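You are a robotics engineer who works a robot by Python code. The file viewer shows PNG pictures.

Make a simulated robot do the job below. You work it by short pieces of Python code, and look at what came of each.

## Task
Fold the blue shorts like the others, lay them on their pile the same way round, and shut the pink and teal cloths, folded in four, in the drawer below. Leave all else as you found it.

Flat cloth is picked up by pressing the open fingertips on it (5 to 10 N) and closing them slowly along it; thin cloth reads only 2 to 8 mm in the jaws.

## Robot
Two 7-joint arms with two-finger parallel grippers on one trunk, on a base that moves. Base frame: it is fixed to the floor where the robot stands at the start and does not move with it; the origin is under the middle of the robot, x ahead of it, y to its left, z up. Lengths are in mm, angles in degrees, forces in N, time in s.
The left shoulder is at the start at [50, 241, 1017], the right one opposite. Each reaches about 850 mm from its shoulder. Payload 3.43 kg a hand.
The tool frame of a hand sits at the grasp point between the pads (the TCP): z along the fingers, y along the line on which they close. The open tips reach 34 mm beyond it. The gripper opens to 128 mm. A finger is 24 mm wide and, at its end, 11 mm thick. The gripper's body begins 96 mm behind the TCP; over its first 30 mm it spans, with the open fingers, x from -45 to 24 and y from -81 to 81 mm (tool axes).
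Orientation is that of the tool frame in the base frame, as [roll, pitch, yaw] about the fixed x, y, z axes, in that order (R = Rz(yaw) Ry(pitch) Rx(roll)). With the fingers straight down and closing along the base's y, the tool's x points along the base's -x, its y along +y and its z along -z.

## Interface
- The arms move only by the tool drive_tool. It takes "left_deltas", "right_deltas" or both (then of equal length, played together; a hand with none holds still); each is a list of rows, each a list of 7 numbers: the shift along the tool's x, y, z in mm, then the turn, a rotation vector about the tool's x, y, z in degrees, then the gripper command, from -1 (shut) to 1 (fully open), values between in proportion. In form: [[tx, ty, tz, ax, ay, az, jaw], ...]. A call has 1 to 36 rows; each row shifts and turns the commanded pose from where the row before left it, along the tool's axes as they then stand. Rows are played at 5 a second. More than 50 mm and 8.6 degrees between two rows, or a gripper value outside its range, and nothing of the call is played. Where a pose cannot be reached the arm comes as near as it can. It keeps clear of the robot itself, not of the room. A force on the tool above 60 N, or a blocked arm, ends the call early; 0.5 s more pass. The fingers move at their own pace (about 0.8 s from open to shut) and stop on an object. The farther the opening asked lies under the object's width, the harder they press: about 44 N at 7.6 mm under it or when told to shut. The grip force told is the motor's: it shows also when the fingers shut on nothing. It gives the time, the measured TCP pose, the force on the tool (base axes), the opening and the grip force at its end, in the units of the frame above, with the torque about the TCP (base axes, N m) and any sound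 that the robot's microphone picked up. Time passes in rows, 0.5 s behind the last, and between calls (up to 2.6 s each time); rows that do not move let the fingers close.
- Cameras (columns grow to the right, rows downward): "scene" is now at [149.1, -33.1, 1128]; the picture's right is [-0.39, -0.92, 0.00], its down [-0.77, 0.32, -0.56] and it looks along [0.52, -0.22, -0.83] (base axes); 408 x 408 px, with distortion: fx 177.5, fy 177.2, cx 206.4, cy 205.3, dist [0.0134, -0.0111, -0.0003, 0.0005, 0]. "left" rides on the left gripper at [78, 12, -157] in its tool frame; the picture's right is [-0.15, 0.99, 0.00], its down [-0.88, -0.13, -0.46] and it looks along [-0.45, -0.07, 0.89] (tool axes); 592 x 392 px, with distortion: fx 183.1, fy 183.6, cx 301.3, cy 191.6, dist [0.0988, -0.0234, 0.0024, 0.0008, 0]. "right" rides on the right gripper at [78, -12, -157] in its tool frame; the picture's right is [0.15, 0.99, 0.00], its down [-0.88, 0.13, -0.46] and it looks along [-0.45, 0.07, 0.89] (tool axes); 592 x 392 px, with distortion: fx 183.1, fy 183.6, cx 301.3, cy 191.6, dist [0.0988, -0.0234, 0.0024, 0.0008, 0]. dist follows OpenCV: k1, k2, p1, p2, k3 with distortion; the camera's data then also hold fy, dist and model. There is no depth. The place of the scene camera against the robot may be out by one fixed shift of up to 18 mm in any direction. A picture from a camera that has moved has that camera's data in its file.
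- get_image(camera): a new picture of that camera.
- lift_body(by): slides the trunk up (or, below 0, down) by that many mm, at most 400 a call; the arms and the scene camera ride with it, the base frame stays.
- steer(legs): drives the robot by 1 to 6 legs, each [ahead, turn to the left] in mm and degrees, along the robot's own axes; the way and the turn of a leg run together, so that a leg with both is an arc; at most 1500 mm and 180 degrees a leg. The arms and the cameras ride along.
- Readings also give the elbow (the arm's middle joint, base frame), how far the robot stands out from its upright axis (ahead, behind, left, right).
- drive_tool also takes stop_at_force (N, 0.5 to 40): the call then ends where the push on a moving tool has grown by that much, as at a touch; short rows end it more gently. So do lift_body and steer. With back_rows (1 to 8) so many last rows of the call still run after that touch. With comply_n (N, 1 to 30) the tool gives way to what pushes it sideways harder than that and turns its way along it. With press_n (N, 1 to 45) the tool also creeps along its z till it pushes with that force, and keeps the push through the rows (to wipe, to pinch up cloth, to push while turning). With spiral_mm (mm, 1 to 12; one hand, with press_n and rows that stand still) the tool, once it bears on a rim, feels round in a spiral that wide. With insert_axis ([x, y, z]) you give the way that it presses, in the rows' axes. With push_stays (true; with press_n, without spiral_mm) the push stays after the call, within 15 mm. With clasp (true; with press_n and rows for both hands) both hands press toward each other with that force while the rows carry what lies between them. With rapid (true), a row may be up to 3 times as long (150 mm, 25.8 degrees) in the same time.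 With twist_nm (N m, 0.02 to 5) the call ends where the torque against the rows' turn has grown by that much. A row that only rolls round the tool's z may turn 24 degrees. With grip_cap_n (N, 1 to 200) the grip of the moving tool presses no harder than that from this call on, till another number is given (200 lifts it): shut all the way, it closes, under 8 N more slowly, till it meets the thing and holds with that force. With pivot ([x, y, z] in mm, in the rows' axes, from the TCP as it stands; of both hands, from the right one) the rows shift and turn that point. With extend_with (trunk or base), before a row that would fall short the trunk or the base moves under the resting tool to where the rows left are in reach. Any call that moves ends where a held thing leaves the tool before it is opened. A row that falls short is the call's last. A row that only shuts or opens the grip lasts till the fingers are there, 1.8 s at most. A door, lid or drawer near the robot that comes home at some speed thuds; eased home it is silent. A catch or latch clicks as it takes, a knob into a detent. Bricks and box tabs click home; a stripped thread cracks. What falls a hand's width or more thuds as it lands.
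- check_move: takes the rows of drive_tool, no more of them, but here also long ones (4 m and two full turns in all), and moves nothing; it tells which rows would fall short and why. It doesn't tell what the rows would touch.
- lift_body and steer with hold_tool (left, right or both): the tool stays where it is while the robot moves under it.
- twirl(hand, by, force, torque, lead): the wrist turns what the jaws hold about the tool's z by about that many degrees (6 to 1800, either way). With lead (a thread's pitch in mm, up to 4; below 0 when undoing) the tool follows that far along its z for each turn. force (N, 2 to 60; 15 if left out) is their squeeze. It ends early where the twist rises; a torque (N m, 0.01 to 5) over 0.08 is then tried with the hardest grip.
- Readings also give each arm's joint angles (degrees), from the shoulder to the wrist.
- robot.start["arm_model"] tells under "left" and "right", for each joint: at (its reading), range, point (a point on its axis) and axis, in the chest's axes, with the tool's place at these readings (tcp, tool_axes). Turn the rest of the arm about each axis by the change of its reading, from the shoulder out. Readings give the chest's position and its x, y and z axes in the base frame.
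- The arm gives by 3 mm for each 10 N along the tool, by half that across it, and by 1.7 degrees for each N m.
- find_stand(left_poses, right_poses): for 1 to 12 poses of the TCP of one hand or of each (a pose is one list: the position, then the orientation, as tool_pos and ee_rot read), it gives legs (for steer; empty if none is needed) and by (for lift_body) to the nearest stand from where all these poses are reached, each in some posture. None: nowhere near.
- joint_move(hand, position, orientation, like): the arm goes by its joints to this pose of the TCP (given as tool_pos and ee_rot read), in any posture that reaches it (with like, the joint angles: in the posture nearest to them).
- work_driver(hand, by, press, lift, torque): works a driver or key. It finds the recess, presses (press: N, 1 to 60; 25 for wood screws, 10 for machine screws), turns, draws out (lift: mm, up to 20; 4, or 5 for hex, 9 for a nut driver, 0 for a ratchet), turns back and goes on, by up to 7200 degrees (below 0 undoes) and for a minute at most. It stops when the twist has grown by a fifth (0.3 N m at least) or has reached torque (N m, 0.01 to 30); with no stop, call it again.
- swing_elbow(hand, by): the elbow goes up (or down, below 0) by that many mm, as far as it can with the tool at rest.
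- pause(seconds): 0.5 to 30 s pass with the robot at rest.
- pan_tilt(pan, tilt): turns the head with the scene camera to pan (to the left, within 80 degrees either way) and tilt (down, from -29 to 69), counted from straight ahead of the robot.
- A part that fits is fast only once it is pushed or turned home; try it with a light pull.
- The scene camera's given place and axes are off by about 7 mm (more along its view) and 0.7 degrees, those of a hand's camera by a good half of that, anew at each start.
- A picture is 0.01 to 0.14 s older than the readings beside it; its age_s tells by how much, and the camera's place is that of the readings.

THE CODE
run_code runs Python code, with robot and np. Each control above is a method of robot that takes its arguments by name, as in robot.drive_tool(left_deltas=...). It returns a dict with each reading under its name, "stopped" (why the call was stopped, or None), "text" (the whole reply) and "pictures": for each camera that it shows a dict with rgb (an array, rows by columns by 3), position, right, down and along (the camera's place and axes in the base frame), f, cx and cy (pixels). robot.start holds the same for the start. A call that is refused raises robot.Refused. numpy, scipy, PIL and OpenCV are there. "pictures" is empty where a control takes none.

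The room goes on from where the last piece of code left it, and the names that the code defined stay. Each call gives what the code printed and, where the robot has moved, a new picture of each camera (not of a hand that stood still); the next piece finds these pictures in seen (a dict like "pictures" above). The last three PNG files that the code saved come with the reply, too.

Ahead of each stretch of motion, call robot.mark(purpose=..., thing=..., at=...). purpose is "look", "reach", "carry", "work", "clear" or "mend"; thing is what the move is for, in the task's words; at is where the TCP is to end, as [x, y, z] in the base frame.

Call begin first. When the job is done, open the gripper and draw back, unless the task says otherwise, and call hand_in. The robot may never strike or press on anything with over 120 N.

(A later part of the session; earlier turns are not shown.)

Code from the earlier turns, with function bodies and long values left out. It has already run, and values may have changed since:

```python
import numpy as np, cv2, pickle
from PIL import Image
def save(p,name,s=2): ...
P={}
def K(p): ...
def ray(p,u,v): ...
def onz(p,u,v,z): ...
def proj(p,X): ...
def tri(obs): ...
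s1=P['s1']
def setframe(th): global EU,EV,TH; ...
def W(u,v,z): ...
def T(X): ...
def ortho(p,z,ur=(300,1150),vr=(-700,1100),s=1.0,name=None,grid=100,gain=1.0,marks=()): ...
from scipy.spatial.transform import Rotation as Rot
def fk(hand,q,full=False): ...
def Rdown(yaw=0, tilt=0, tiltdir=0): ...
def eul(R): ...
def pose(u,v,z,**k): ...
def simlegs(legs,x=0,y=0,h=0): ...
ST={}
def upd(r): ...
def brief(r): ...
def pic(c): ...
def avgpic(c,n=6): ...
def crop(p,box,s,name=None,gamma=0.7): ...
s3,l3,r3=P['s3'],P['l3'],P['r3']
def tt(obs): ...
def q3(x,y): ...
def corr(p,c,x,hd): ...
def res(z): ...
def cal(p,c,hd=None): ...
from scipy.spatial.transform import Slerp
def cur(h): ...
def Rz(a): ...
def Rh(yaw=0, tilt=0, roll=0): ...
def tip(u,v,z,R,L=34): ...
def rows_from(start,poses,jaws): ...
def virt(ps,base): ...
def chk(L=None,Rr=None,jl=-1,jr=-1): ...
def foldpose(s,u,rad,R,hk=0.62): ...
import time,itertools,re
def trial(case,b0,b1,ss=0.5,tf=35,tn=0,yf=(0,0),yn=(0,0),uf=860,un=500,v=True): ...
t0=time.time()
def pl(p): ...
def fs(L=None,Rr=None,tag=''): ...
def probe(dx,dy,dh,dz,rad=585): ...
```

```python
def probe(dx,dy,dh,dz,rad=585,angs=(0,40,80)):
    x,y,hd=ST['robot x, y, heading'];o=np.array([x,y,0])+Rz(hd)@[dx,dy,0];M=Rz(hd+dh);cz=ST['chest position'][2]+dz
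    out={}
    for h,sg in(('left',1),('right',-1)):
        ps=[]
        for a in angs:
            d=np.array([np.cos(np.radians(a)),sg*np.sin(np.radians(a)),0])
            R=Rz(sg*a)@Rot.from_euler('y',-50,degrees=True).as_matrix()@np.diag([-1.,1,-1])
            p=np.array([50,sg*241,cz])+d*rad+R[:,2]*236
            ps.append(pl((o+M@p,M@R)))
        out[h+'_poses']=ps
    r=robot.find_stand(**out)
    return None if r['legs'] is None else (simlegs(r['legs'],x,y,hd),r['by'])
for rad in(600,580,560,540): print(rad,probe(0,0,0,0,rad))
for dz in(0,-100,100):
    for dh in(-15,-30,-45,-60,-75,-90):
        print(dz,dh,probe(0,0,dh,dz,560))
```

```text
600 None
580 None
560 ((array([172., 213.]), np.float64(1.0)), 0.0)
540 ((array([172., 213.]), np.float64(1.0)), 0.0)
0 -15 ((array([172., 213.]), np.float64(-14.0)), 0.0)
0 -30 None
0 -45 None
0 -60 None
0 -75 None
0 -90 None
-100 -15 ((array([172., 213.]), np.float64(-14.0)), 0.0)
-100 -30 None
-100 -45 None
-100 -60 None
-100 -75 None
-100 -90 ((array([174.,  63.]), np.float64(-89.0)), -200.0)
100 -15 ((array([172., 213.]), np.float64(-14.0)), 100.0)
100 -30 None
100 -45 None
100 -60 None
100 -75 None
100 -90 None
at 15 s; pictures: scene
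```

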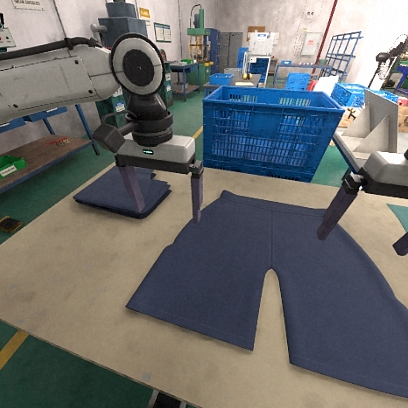

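```python
from scipy.interpolate import PchipInterpolator
def J(g): return float(np.clip(g/64.-1,-1,1))
def path(start,way,step=40,rstep=7.5,n=None,ease=True):
    ps=[start]+list(way);X=np.array([p[0] for p in ps]);Rs=Rot.from_matrix([p[1] for p in ps])
    d=[max(np.linalg.norm(X[i+1]-X[i])/step,np.degrees((Rs[i].inv()*Rs[i+1]).magnitude())/rstep,1e-3) for i in range(len(ps)-1)]
    t=np.r_[0,np.cumsum(d)]
    if n is None: n=int(np.ceil(t[-1]*(1.2 if ease else 1.05)))+(1 if ease else 0)
    s=np.arange(1,n+1)/n
    if ease:
        a=0.15;f=lambda s:np.where(s<a,s*s/(2*a),np.where(s>1-a,(1-a)-(1-s)**2/(2*a),s-a/2))/(1-a)
        s=f(s)
    tt_=np.clip(s*t[-1],0,t[-1])
    Xi=PchipInterpolator(t,X)(tt_) if len(ps)>2 else X[0]+np.outer(tt_/t[-1],X[1]-X[0])
    Ri=Slerp(t,Rs)(tt_).as_matrix()
    return list(zip(Xi,Ri))
JAW={'left':1.,'right':1.}
def build(L=None,Rr=None,jl=None,jr=None,step=40,rstep=7.5,n=None,ease=True,hold=0):
    d={'left':(L,jl),'right':(Rr,jr)};kw={}
    if n is None: n=max(len(path(cur(h),w,step,rstep,ease=ease)) for h,(w,j) in d.items() if w)
    for h,(w,j) in d.items():
        if not w: continue
        ps=path(cur(h),w,step,rstep,n,ease);ps+=[ps[-1]]*hold
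        if j is None: js=JAW[h]
        elif np.isscalar(j): js=list(np.linspace(JAW[h],j,min(n,6)+1)[1:])+[j]*(n-min(n,6)+hold)
        else: js=list(np.interp(np.linspace(0,1,n),np.linspace(0,1,len(j)),j))+[j[-1]]*hold
        kw[h+'_deltas']=rows_from(cur(h),ps,js)
    return kw
def go(kw,check=True,**opt):
    if check:
        c=robot.check_move(**kw)
        if 'every row is in reach' not in c['text']: print('NOT RUN:',c['text']);return None
    r=robot.drive_tool(**kw,**opt)
    for h in JAW:
        if h+'_deltas' in kw: JAW[h]=kw[h+'_deltas'][-1][6]
    return brief(r)
Lw=tip(800,600,990,Rh(25,35))
for un,yn,tn in[(475,0,0),(475,10,-10),(475,15,10),(490,10,0)]:
    b0=(172,213,1);b1=(125,232,-42)
    Ls=[Lw,Lw,Lw,Lw,Lw,tip(885,305,860,Rh(0,32)),tip(885,305,798,Rh(0,32))]
    Rs=[cur('right'),tip(un,300,900,Rh(yn,tn)),tip(un,430,860,Rh(yn,tn)),tip(un,430,792,Rh(yn,tn)),tip(un,320,900,Rh(yn,tn))];Rs+=[Rs[-1]]*2
    Ls+=[tip(885,220,890,Rh(-5,32)),tip(885,130,920,Rh(-10,32))];Rs+=[tip(un,220,970,Rh(0,0)),tip(un,130,1000,Rh(-5,0))]
    for k in(.5,1):
        b=np.array(b0)*(1-k)+np.array(b1)*k;Ls+=virt([Ls[8]],b);Rs+=virt([Rs[8]],b)
    Ls+=virt([tip(885,30,880,Rh(-10,35)),tip(885,-30,815,Rh(-10,35)),tip(885,-90,830,Rh(-15,38))],b1)
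    Rs+=virt([tip(un,-40,930,Rh(-10,0,10)),tip(un,-150,815,Rh(-10,0,20)),tip(un,-210,830,Rh(-10,0,20))],b1)
    print(un,yn,tn,chk(Ls,Rs)['text'])
```

```text
475 0 0 right hand would fall short: row 3, 4, 5, 14 (row 3: the arm would meet the robot's body; short by 51.0 mm and 0.0 degrees; another posture of the arm reaches the last pose; with extend_with the robot looks for a place from which the rows are in reach)
475 10 -10 right hand would fall short: row 3, 4, 5, 14 (row 3: the arm would meet the robot's body; short by 54.0 mm and 0.0 degrees; another posture of the arm reaches the last pose; with extend_with the robot looks for a place from which the rows are in reach)
475 15 10 right hand would fall short: row 3, 4, 5, 14 (row 3: the arm would meet the robot's body; short by 50.0 mm and 0.0 degrees; another posture of the arm reaches the last pose; with extend_with the robot looks for a place from which the rows are in reach)
490 10 0 right hand would fall short: row 3, 4, 5, 11, 14 (row 3: the arm would meet the robot's body; short by 48.0 mm and 0.0 degrees; another posture of the arm reaches the last pose; with extend_with the robot looks for a place from which the rows are in reach)
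at 15 s; pictures: scene
```

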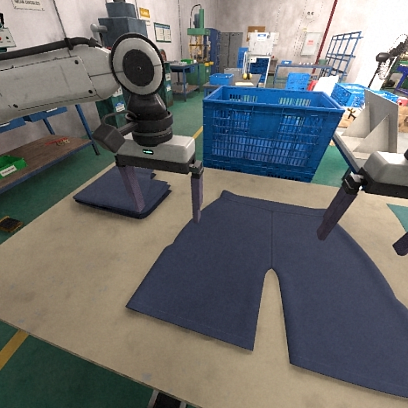

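```python
def seq(b0,b1,un=478,yn=0,ye=-15,re_=15,te=0,Lw=Lw):
    Ls=virt([Lw,Lw,Lw,Lw,Lw,tip(885,305,860,Rh(0,35)),tip(885,305,798,Rh(0,35))],b0)
    Rs=[cur('right')]+virt([tip(un,300,900,Rh(yn)),tip(un,430,860,Rh(yn)),tip(un,430,792,Rh(yn)),tip(un,320,900,Rh(yn))],b0);Rs+=[Rs[-1]]*2
    La=[tip(885,220,890,Rh(-5,35)),tip(885,130,920,Rh(-10,35))];Ra=[tip(un,220,970,Rh(0,0)),tip(un,130,1000,Rh(-5,0))]
    Ls+=virt(La,b0);Rs+=virt(Ra,b0)
    for k in(.5,1):
        b=np.array(b0)*(1-k)+np.array(b1)*k;Ls+=virt(La[-1:],b);Rs+=virt(Ra[-1:],b)
    Ls+=virt([tip(885,30,880,Rh(-10,35)),tip(885,-30,815,Rh(-10,35)),tip(885,-90,830,Rh(-15,38))],b1)
    Rs+=virt([tip(un,-40,930,Rh(ye,te,re_/2)),tip(un,-150,815,Rh(ye,te,re_)),tip(un,-210,830,Rh(ye,te,re_))],b1)
    print(b0,b1,chk(Ls,Rs)['text'][:330])
seq((172,213,13),(125,215,-42))
seq((172,213,13),(125,215,-42),re_=0)
seq((172,213,13),(125,215,-35),re_=0)
seq((172,213,13),(125,215,-35),re_=10,te=10)
seq((172,213,13),(125,215,-30),re_=0,te=10)
seq((130,270,3),(130,270,-42),re_=0)
seq((130,300,-5),(130,300,-45),re_=0)
```

```text
(172, 213, 13) (125, 215, -42) left hand would fall short: row 8, 9, 10 (row 8: the arm would meet the robot's body; short by 23.0 mm and 1.0 degrees; another posture of the arm reaches the last pose; with extend_with the robot looks for a place from which the rows are in reach)
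right hand would fall short: row 11 (row 11: the arm would meet the robot's body;
(172, 213, 13) (125, 215, -42) left hand would fall short: row 8, 9, 10 (row 8: the arm would meet the robot's body; short by 23.0 mm and 1.0 degrees; another posture of the arm reaches the last pose; with extend_with the robot looks for a place from which the rows are in reach)
right hand would fall short: row 11 (row 11: the arm would meet the robot's body;
(172, 213, 13) (125, 215, -35) left hand would fall short: row 8, 9, 10 (row 8: the arm would meet the robot's body; short by 23.0 mm and 1.0 degrees; another posture of the arm reaches the last pose; with extend_with the robot looks for a place from which the rows are in reach)
(172, 213, 13) (125, 215, -35) left hand would fall short: row 8, 9, 10 (row 8: the arm would meet the robot's body; short by 23.0 mm and 1.0 degrees; another posture of the arm reaches the last pose; with extend_with the robot looks for a place from which the rows are in reach)
(172, 213, 13) (125, 215, -30) left hand would fall short: row 8, 9, 10, 14 (row 8: the arm would meet the robot's body; short by 23.0 mm and 1.0 degrees; no clear posture reaches the last pose from here; it does with the base 100.0 mm ahead and 0.0 to the left; it does with the tool turned by [6.0, -26.0, -13.0] degrees about the base axes; with extend_with 
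(130, 270, 3) (130, 270, -42) left hand would fall short: row 8, 9, 10 (row 8: the arm would meet the robot's body; short by 71.0 mm and 3.0 degrees; another posture of the arm reaches the last pose; with extend_with the robot looks for a place from which the rows are in reach)
(130, 300, -5) (130, 300, -45) left hand would fall short: row 9, 10, 14 (row 9: the arm is stretched; short by 82.0 mm and 5.0 degrees; no clear posture reaches the last pose from here; it does with the base 100.0 mm ahead and 0.0 to the left; it does with the tool turned by [12.0, -24.0, -13.0] degrees about the base axes; with extend_with the robot looks f
at 15 s; pictures: scene
```

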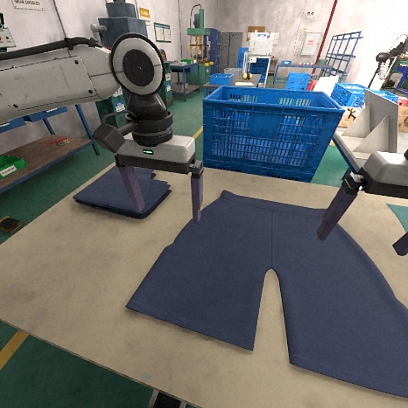

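```python
def seq(b0,b1,La,Ra,un=478,yn=0,ye=-15,re_=10,te=10,Lw=Lw):
    Ls=virt([Lw,Lw,Lw,Lw,Lw,tip(885,305,860,Rh(0,35)),tip(885,305,798,Rh(0,35))],b0)
    Rs=[cur('right')]+virt([tip(un,300,900,Rh(yn)),tip(un,430,860,Rh(yn)),tip(un,430,792,Rh(yn)),tip(un,320,900,Rh(yn))],b0);Rs+=[Rs[-1]]*2
    Ls+=virt([La],b0);Rs+=virt([Ra],b0)
    for k in(.25,.5,.75,1):
        b=np.array(b0)*(1-k)+np.array(b1)*k;Ls+=virt([La],b);Rs+=virt([Ra],b)
    Ls+=virt([tip(885,130,920,Rh(-10,35)),tip(885,30,880,Rh(-10,35)),tip(885,-30,815,Rh(-10,35)),tip(885,-90,830,Rh(-15,38))],b1)
    Rs+=virt([tip(un,30,960,Rh(ye,te,0)),tip(un,-70,900,Rh(ye,te,re_/2)),tip(un,-150,815,Rh(ye,te,re_)),tip(un,-210,830,Rh(ye,te,re_))],b1)
    t=chk(Ls,Rs)['text'];print(b0,b1,re.findall(r'(\w+) hand would fall short: row ([\d, ]+)\(row \d+: ([^;]+); short by ([\d.]+)',t) or t)
for La,Ra in[(tip(880,215,895,Rh(-5,42)),tip(485,130,960,Rh(-5,0))),(tip(880,190,905,Rh(-10,45)),tip(485,110,960,Rh(-5,0))),(tip(880,230,890,Rh(-5,42)),tip(485,150,950,Rh(-5,0)))]:
    for b0,b1 in[((172,213,13),(125,221,-35)),((172,213,11),(125,223,-38)),((172,213,9),(130,223,-35))]:
        seq(b0,b1,La,Ra)
```

```text
(172, 213, 13) (125, 221, -35) every row is in reach
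(172, 213, 11) (125, 223, -38) every row is in reach
(172, 213, 9) (130, 223, -35) every row is in reach
(172, 213, 13) (125, 221, -35) every row is in reach
(172, 213, 11) (125, 223, -38) every row is in reach
(172, 213, 9) (130, 223, -35) every row is in reach
(172, 213, 13) (125, 221, -35) every row is in reach
(172, 213, 11) (125, 223, -38) every row is in reach
(172, 213, 9) (130, 223, -35) every row is in reach
at 15 s; pictures: scene
```

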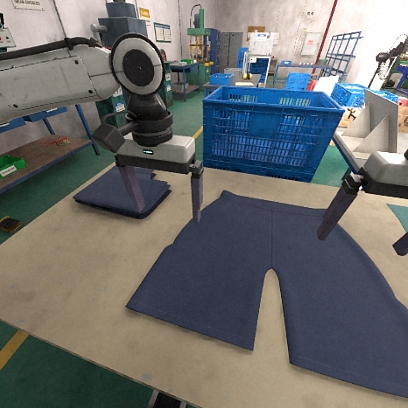

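```python
def mark(purpose,thing,p): robot.mark(purpose=purpose,thing=thing,at=[float(x) for x in (p[0] if isinstance(p,tuple) else p)])
Rn=tip(478,430,850,Rh(0))
mark('reach','blue shorts, hem corner',Rn)
brief(robot.steer(legs=[[0,10]]))
kw=build([Lw],[tip(520,230,915,Rh(5)),Rn],jl=J(60),jr=J(56))
r=go(kw)
def snap(tag,cams=('scene','left','right'),n=4):
    out=[]
    for c in cams:
        P[c[0]+tag]=cal(avgpic(c,n),c);out.append(P[c[0]+tag])
    return out
s,l,rr=snap('4')
save(l,'a.png',3);save(rr,'b.png',2)
ortho(l,822,ur=(620,1080),vr=(450,920),s=2,name='c.png',grid=50,gain=1.3);
```

```text
t=16.5 stop=None
 left T=[569.1 469.8 987.2] F=[-1.2 -0.4 -0.6] gap=128.0 gf=0.1 q=[105.0, 42.7, -89.8, 104.5, 103.5, -97.3, 62.6]
 right T=[666.5  83.3 987.5] F=[-2.5  1.2  0.3] gap=128.0 gf=0.0 q=[106.9, 45.5, -93.2, 100.0, -76.7, 96.6, -125.1]
 base [174. 209.] hd 11.1 chest z 1118
t=19.6 stop=None
 left T=[ 782.7  592.5 1017.3] F=[ 0.5 -3.6 -0.1] gap=59.8 gf=0.1 q=[103.8, 36.9, -94.9, 78.4, 71.1, -76.1, 57.6]
 right T=[477.2 430.4 883.4] F=[-0.2 -1.1  0.9] gap=55.9 gf=0.1 q=[98.5, -16.1, -97.7, 79.1, -79.9, 82.1, -75.3]
 base [174. 209.] hd 11.1 chest z 1118
  >left joints allow a turn about the tool's z of: [230.0, -120.0]
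  >right joints allow a turn about the tool's z of: [120.0, -90.0]
at 20 s; pictures: scene, right, left, a.png, b.png, c.png
```

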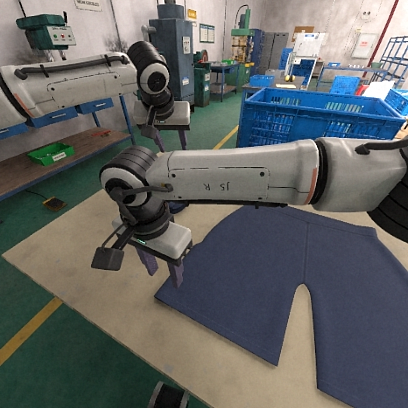

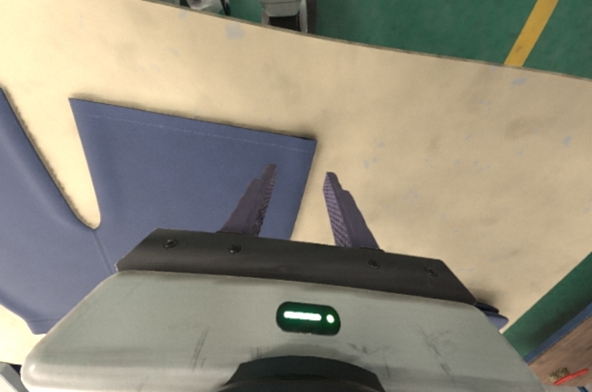

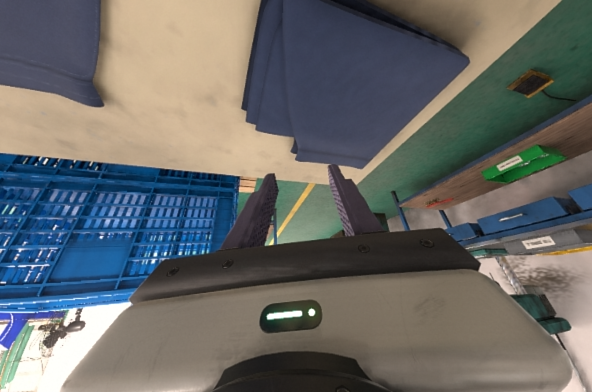

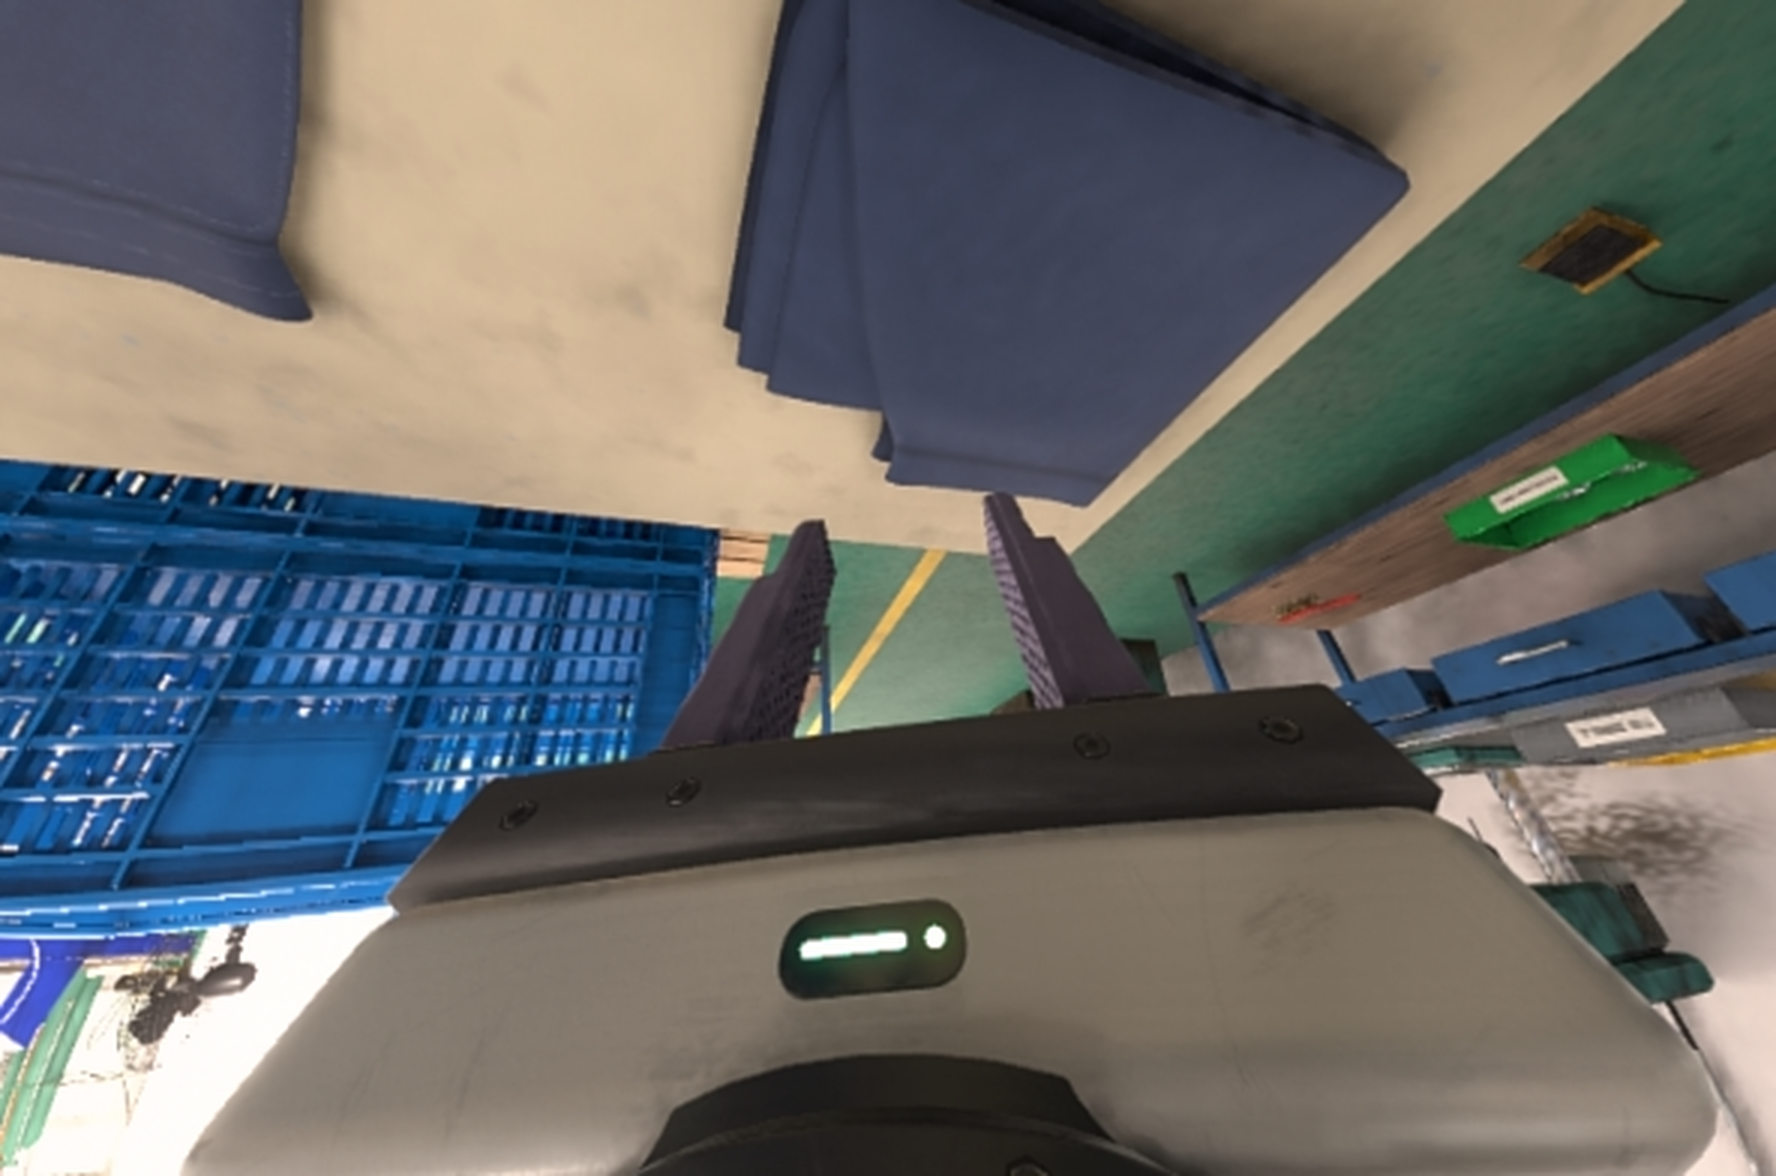

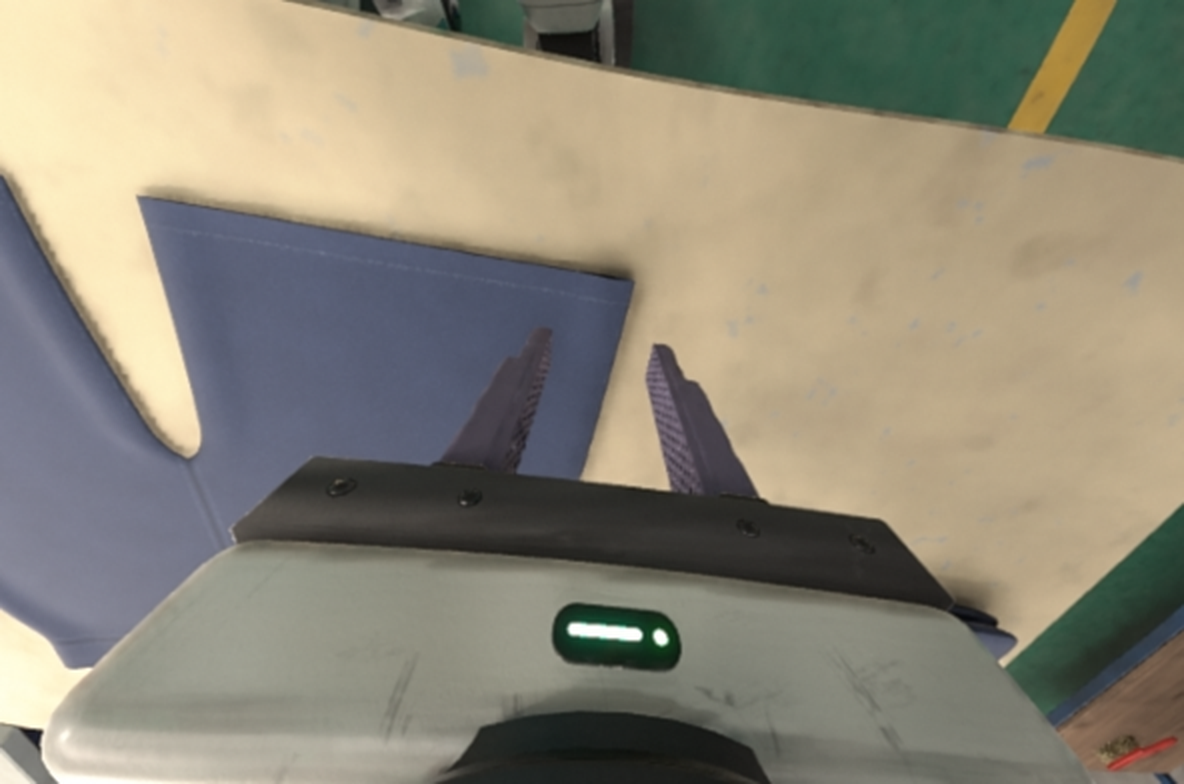

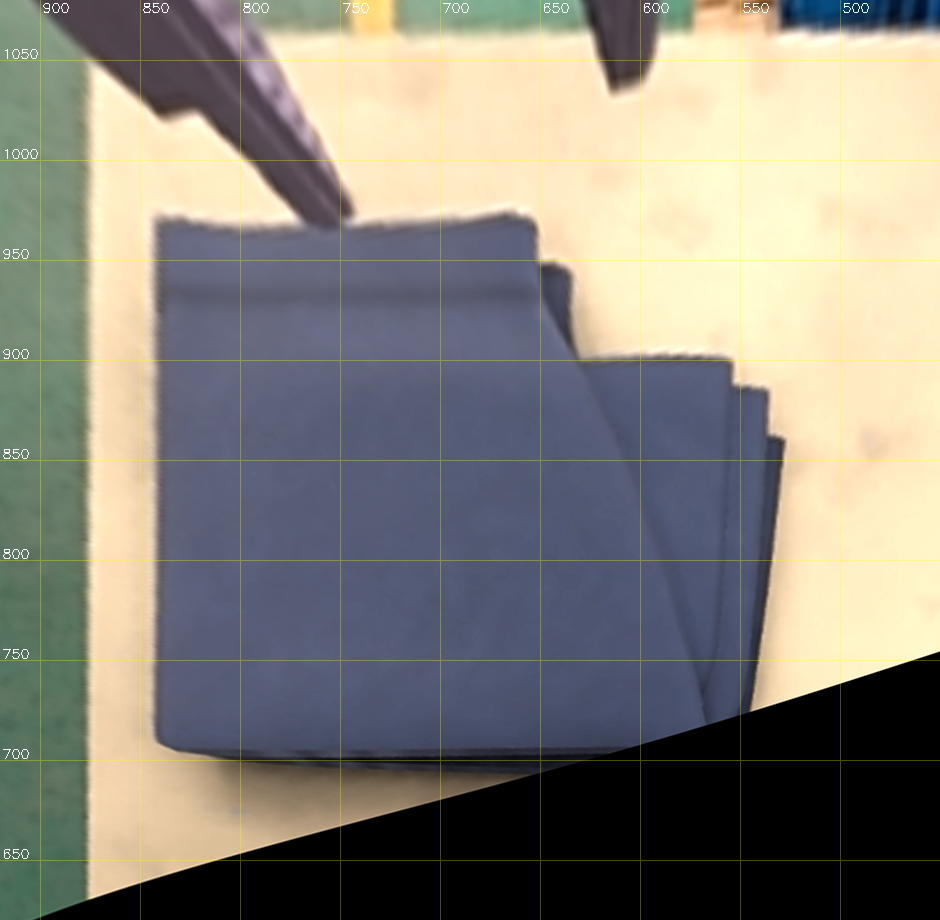

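```python
s3c=cal(s3,'s',35.3);l3c=cal(l3,'l');r3c=cal(r3,'r');s1c=cal(s1,'s',0);s2c=cal(P['s2'],'s',0)
print('hem corner',tt([(rr,316.5,140.5),(l3c,321,21),(s3c,*q3(377,920))]))
print('waist corner',tt([(l,*q3(311,317)),(s3c,*q3(671,570)),(s1c,*q3(375,459)),(s2c,*q3(745,507))]))
print('waist seam',tt([(l,*q3(278,240)),(s3c,*q3(660,595)),(s1c,*q3(362,477))]))
print('pile',tt([(l,*q3(1408,183)),(l3c,568,169.5),(s3c,72.7,196.6)]),tt([(l,*q3(887,481)),(r3c,527.5,309.5)]),tt([(l,*q3(767,388)),(r3c,506.7,286.5)]),tt([(l,*q3(1088,505)),(l3c,514,275.5)]))
a=ortho(rr,796,ur=(400,700),vr=(250,550),s=2,grid=50)
b=ortho(l,800,ur=(700,1000),vr=(150,450),s=2,grid=50)
Image.fromarray(np.hstack([a,b])).save('a.png')
```

```text
hem corner (array([445.6, 445.6, 801.1]), [[0.5, -0.3], [-0.6, 0.4], [-0.0, -0.2]])
waist corner (array([930.2, 322.6, 805.2]), [[-1.3, 1.2], [-0.3, -0.1], [-0.0, 0.3], [-0.1, 0.3]])
waist seam (array([887.8, 327.4, 796.6]), [[-0.5, -1.6], [-0.2, -0.7], [0.3, 0.2]])
pile (array([707.1, 836.2, 823.7]), [[-0.0, -0.4], [-0.6, 0.6], [-0.4, 0.0]]) (array([976.3, 657.3, 815.1]), [[0.1, -0.8], [0.3, 0.9]]) (array([905.1, 554.9, 814. ]), [[0.0, -0.3], [0.0, 0.2]]) (array([977.2, 851.7, 813.6]), [[0.1, -0.1], [-0.1, 0.2]])
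at 20 s; pictures: a.png
```

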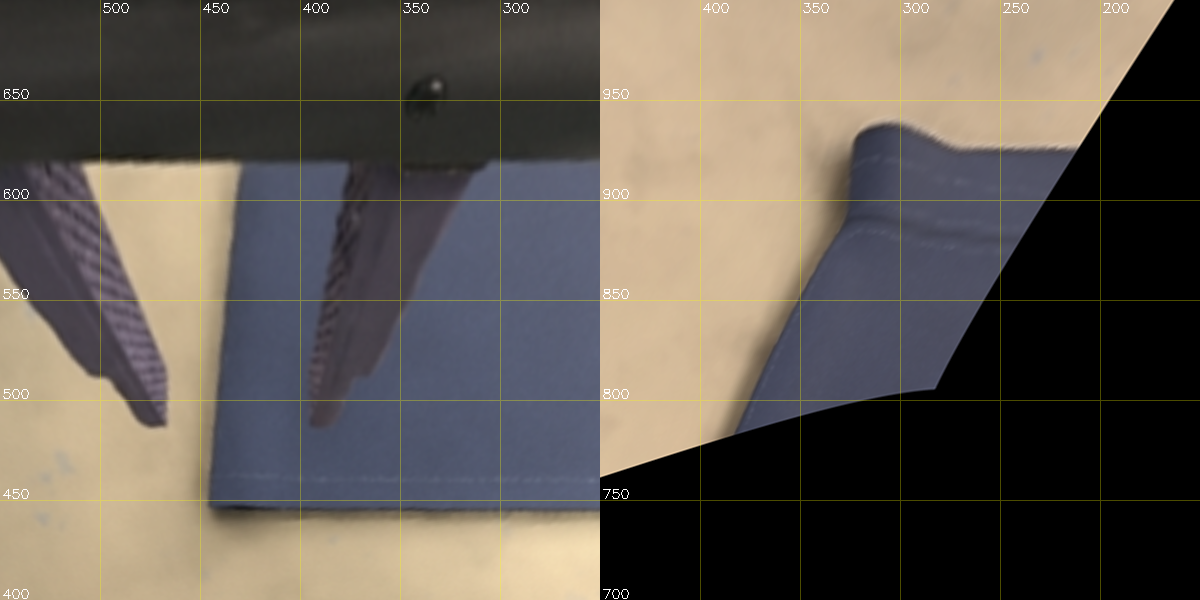

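```python
Rn=tip(474,429,799,Rh(0))
mark('reach','blue shorts, hem corner',Rn)
go(build(None,[Rn],step=25))
def pinch(hs,g0,shift,n=8,pre=3,press=7,post=2):
    kw={}
    for h in hs:
        g=g0[h];s=shift[h]
        rows=[[0,0,0,0,0,0,J(g)]]*pre+[[0,s/n,0,0,0,0,J(g*(1-(i+1)/n))] for i in range(n)]+[[0,0,0,0,0,0,-1]]*post
        kw[h+'_deltas']=rows
    return go(kw,check=False,press_n=press)
pinch(['right'],{'right':56},{'right':-20})
rr,=snap('5',['right']);crop(rr,(200,90,420,260),5,'a.png')
```

```text
t=20.8 stop=None
 left T=[ 782.2  591.9 1018.3] F=[ 0.9 -3.3  0.5] gap=59.8 gf=0.0 q=[103.8, 37.0, -94.9, 78.6, 71.0, -76.1, 57.7]
 right T=[474.7 429.1 836.5] F=[-0.2  0.1  9. ] gap=55.8 gf=0.0 q=[94.0, -16.5, -102.2, 79.6, -83.7, 77.4, -74.2]
 base [174. 209.] hd 11.1 chest z 1118
  >right joints allow a turn about the tool's z of: [130.0, -90.0]
t=23.5 stop=None
 left T=[ 782.   592.1 1018. ] F=[ 0.8 -3.4  0. ] gap=59.8 gf=0.0 q=[103.9, 37.0, -94.9, 78.6, 71.0, -76.2, 57.7]
 right T=[473.5 410.9 836.8] F=[-0.4  2.6  7.4] gap=8.8 gf=13.9 q=[94.8, -13.0, -102.5, 85.3, -84.6, 76.6, -72.0]
 base [174. 209.] hd 11.1 chest z 1118
  >right joints allow a turn about the tool's z of: [240.0, -100.0]
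at 24 s; pictures: scene, right, a.png
```

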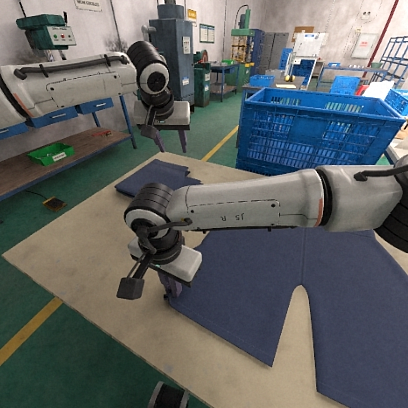

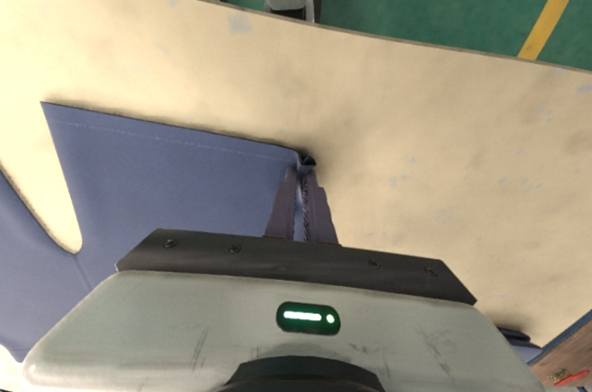

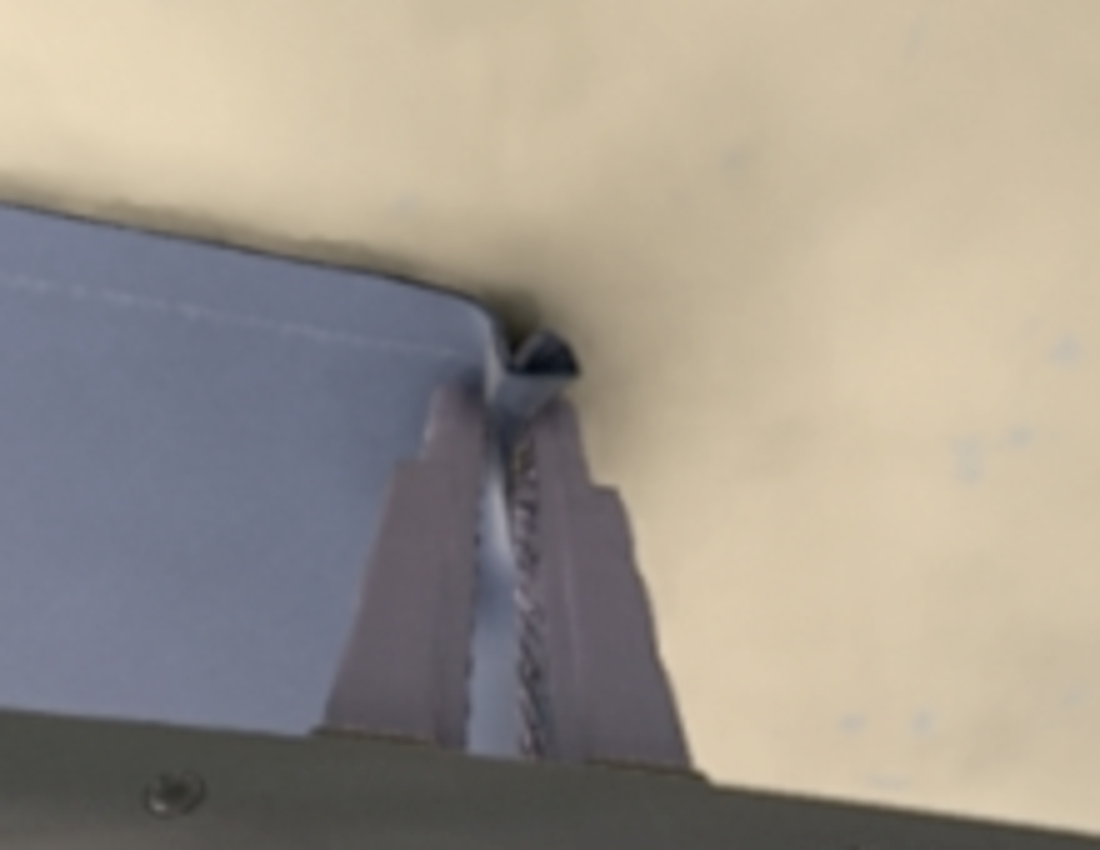

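```python
r=robot.get_image(camera='right');print(r['text'])
p,R=cur('right')
for L in(30,34,38,42):
    print(L,proj(rr,np.array([p+R@[12,-10,L],p+R@[12,10,L]])).round(1))
print(tt([(rr,41,101.5),(P['r4'],69,98.3),(l3c,129,50),(r3c,443,19)]))
```

```text
taken
30 [[293.8 166.1]
 [312.2 168.6]]
34 [[293.9 164.9]
 [312.1 167.3]]
38 [[294.  163.7]
 [311.9 166.1]]
42 [[294.2 162.5]
 [311.7 164.9]]
(array([443.6, 165.7, 793.4]), [[-3.5, 3.5], [3.0, -2.0], [0.4, 0.0], [-0.0, -0.9]])
at 24 s; pictures: none, as the robot has not moved
```

```python
Lf=tip(900,312,850,Rh(0,35))
mark('reach','blue shorts, waistband corner',Lf)
kw=build([tip(850,450,950,Rh(10,35)),Lf],[tip(475,398,830,Rh(0)),tip(478,335,885,Rh(0))],step=35)
go(kw)
s,l,rr=snap('6');save(l,'a.png',2)
ortho(l,800,ur=(750,1000),vr=(150,450),s=3,grid=50,name='b.png');
```

```text
t=26.5 stop=None
 left T=[881.8 312.2 878.1] F=[-0.9 -0.8 -0.3] gap=59.8 gf=0.0 q=[86.6, -5.5, -94.7, 39.8, 68.2, -56.8, 42.6]
 right T=[479.1 333.4 917.4] F=[-1.5  0.9 -0.1] gap=3.2 gf=43.5 q=[103.0, 1.7, -95.0, 102.3, -77.7, 83.2, -69.5]
 base [174. 209.] hd 11.1 chest z 1118
  >left joints allow a turn about the tool's z of: [210.0, -130.0]
  >right joints allow a turn about the tool's z of: [60.0, -100.0]
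at 26 s; pictures: scene, right, left, a.png, b.png
```

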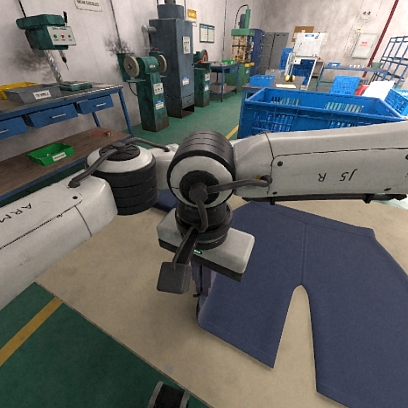

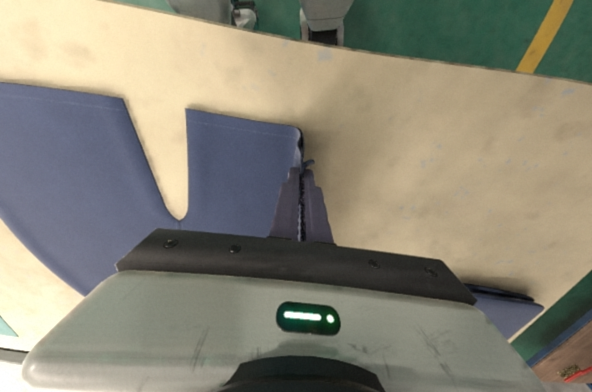

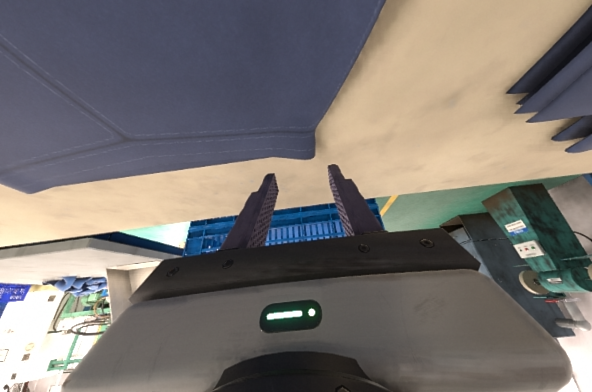

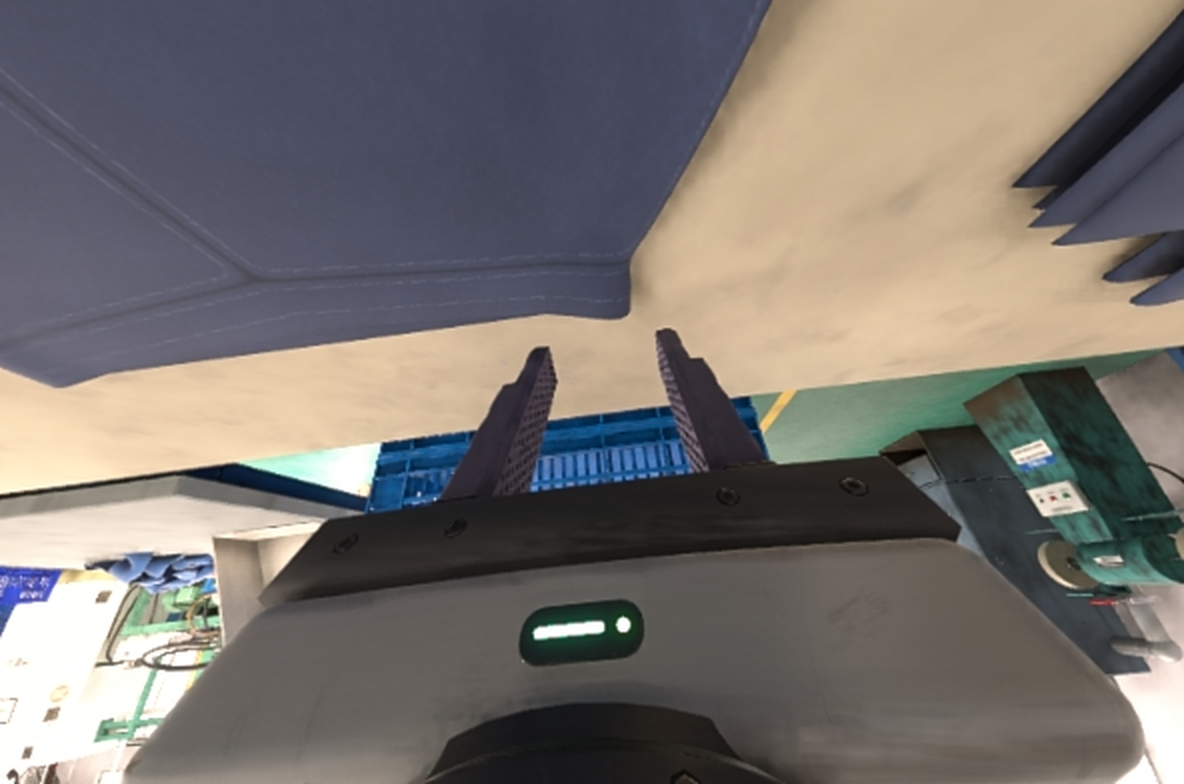

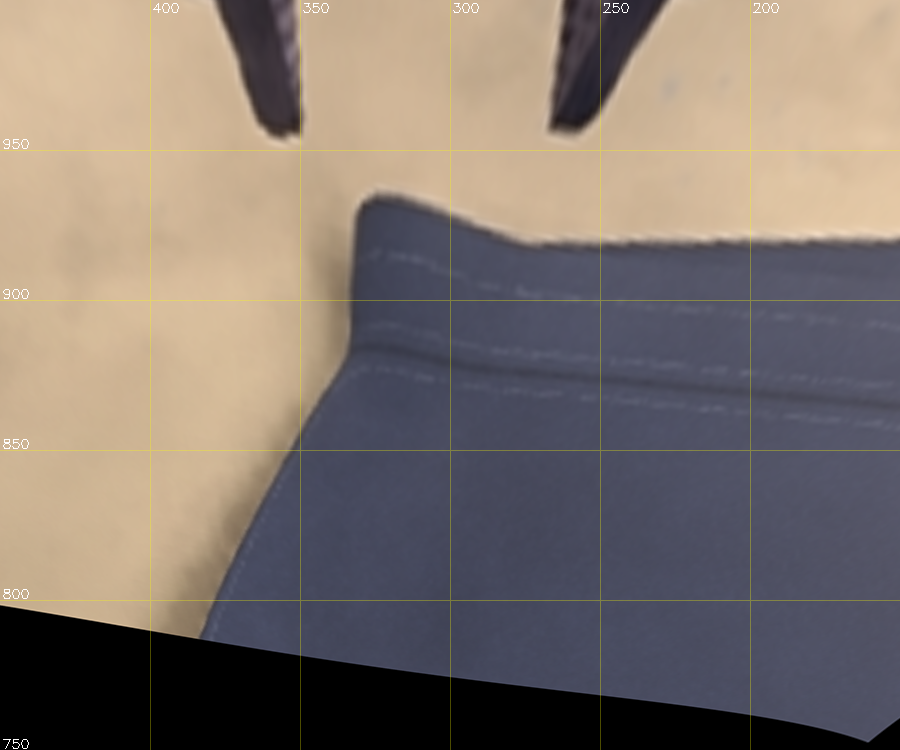

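```python
Lf=tip(897,319,811,Rh(0,35))
mark('reach','blue shorts, waistband corner',Lf)
go(build([Lf],None,step=25))
pinch(['left'],{'left':60},{'left':-22},pre=4)
l,=snap('7',['left']);crop(l,(200,90,420,260),5,'a.png')
```

```text
t=27.5 stop=None
 left T=[877.3 319.1 839.1] F=[-1.1 -1.3  0.1] gap=59.8 gf=0.0 q=[82.8, -4.1, -95.6, 41.0, 65.4, -53.6, 43.8]
 right T=[478.8 333.8 917.2] F=[-1.5  0.9 -0.1] gap=3.2 gf=43.3 q=[103.0, 1.7, -95.0, 102.3, -77.7, 83.2, -69.5]
 base [174. 209.] hd 11.1 chest z 1118
  >left joints allow a turn about the tool's z of: [210.0, -130.0]
t=30.6 stop=None
 left T=[881.3 298.5 837.4] F=[-1.9 -1.6  6.3] gap=4.6 gf=41.0 q=[86.3, -9.8, -108.0, 34.7, 78.0, -48.9, 44.2]
 right T=[478.2 332.9 917.1] F=[-0.4  0.9 -0.1] gap=3.2 gf=44.0 q=[103.0, 1.8, -94.9, 102.4, -77.6, 83.2, -69.4]
 base [174. 209.] hd 11.1 chest z 1117
  >left hand out of reach, approached as far as the arm can: row 12 (row 12: the arm would meet the robot's body; short by 2.0 mm and 0.0 degrees)
  >left joints allow a turn about the tool's z of: [210.0, 0.0]
at 31 s; pictures: scene, left, a.png
```

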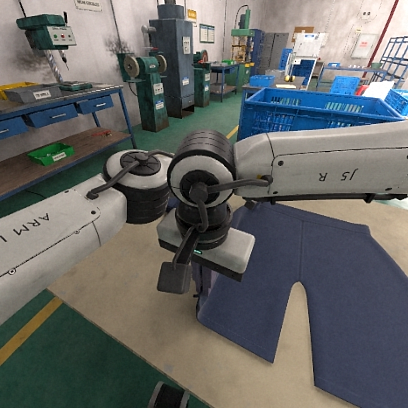

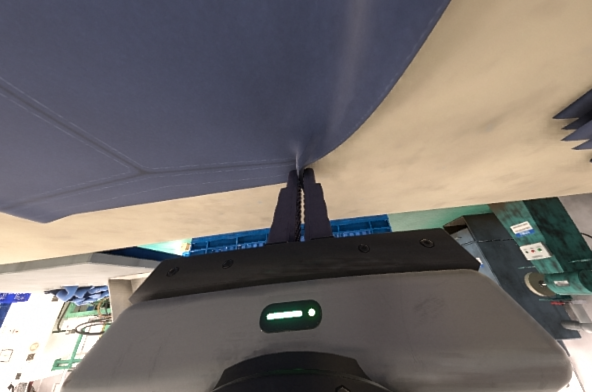

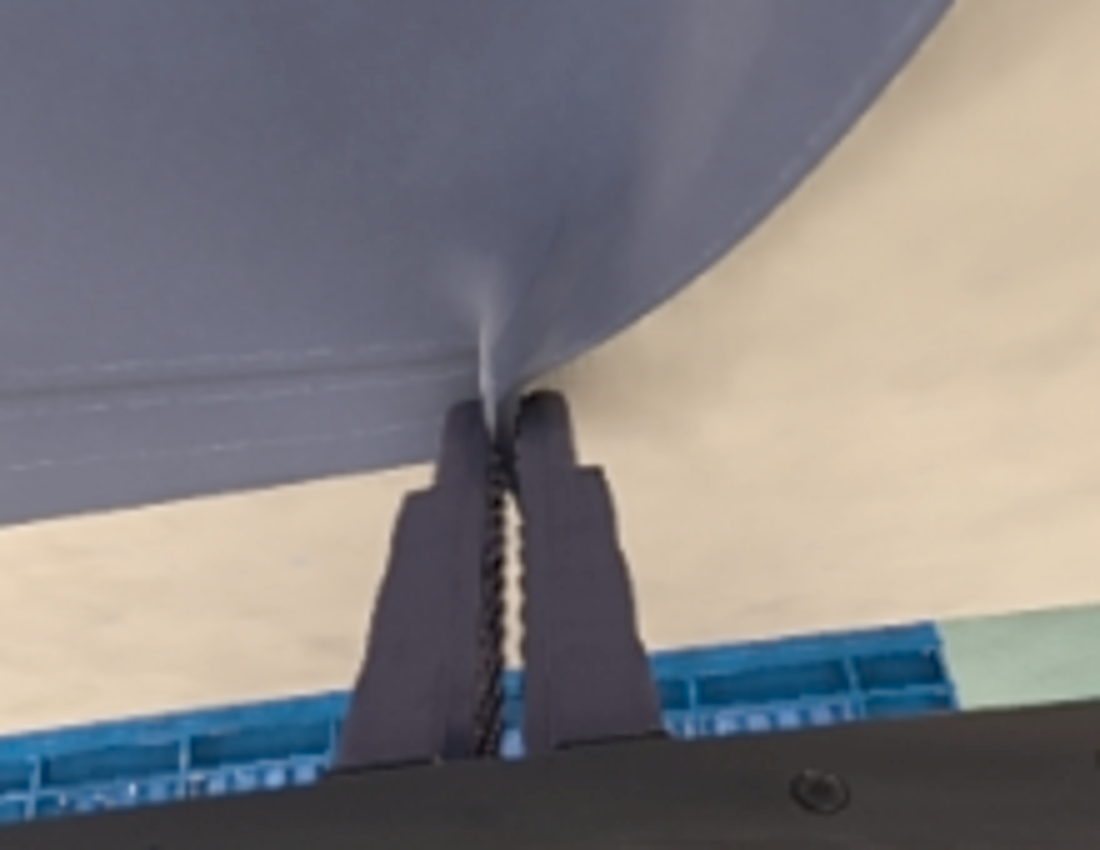

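```python
La=tip(892,215,895,Rh(-5,42));Ra=tip(482,135,960,Rh(-5,0))
mark('work','blue shorts, fold leg on leg',Ra)
kw=build([tip(897,280,845,Rh(0,37)),La],[tip(480,245,935,Rh(0)),Ra],step=28)
r=go(kw)
if r:
    legs=[[-22,-12],[-28,-35]]
    print(simlegs(legs,*ST['robot x, y, heading']))
    brief(robot.steer(legs=legs,hold_tool='both'))
    robot.pan_tilt(pan=15,tilt=50)
    s,=snap('8',['scene']);save(s,'a.png',3)
```

```text
t=33.5 stop=None
 left T=[869.3 216.7 915.9] F=[-1.4 -1.5 -1.7] gap=4.4 gf=39.8 q=[95.0, -13.5, -108.3, 43.7, 74.9, -50.8, 53.5]
 right T=[482.8 135.  992.7] F=[-2.6  0.7 -0.8] gap=3.2 gf=43.8 q=[110.8, 41.3, -85.7, 132.1, -66.4, 92.5, -72.1]
 base [174. 209.] hd 11.1 chest z 1118
  >left joints allow a turn about the tool's z of: [220.0, -120.0]
  >right joints allow a turn about the tool's z of: [290.0, -100.0]
(array([126., 216.]), np.float64(-35.9))
t=41.4 stop=None
 left T=[869.8 213.2 915.6] F=[-2.4 -3.1 -1. ] gap=4.4 gf=40.0 q=[112.5, 59.7, -124.7, 97.8, 56.3, -61.0, 81.8]
 right T=[482.7 132.8 993.4] F=[0.5 0.4 0.2] gap=3.2 gf=44.3 q=[106.5, -12.2, -85.2, 80.4, -74.1, 93.5, -117.2]
 base [128. 217.] hd -36.4 chest z 1118
at 43 s; pictures: scene, right, left, a.png
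```

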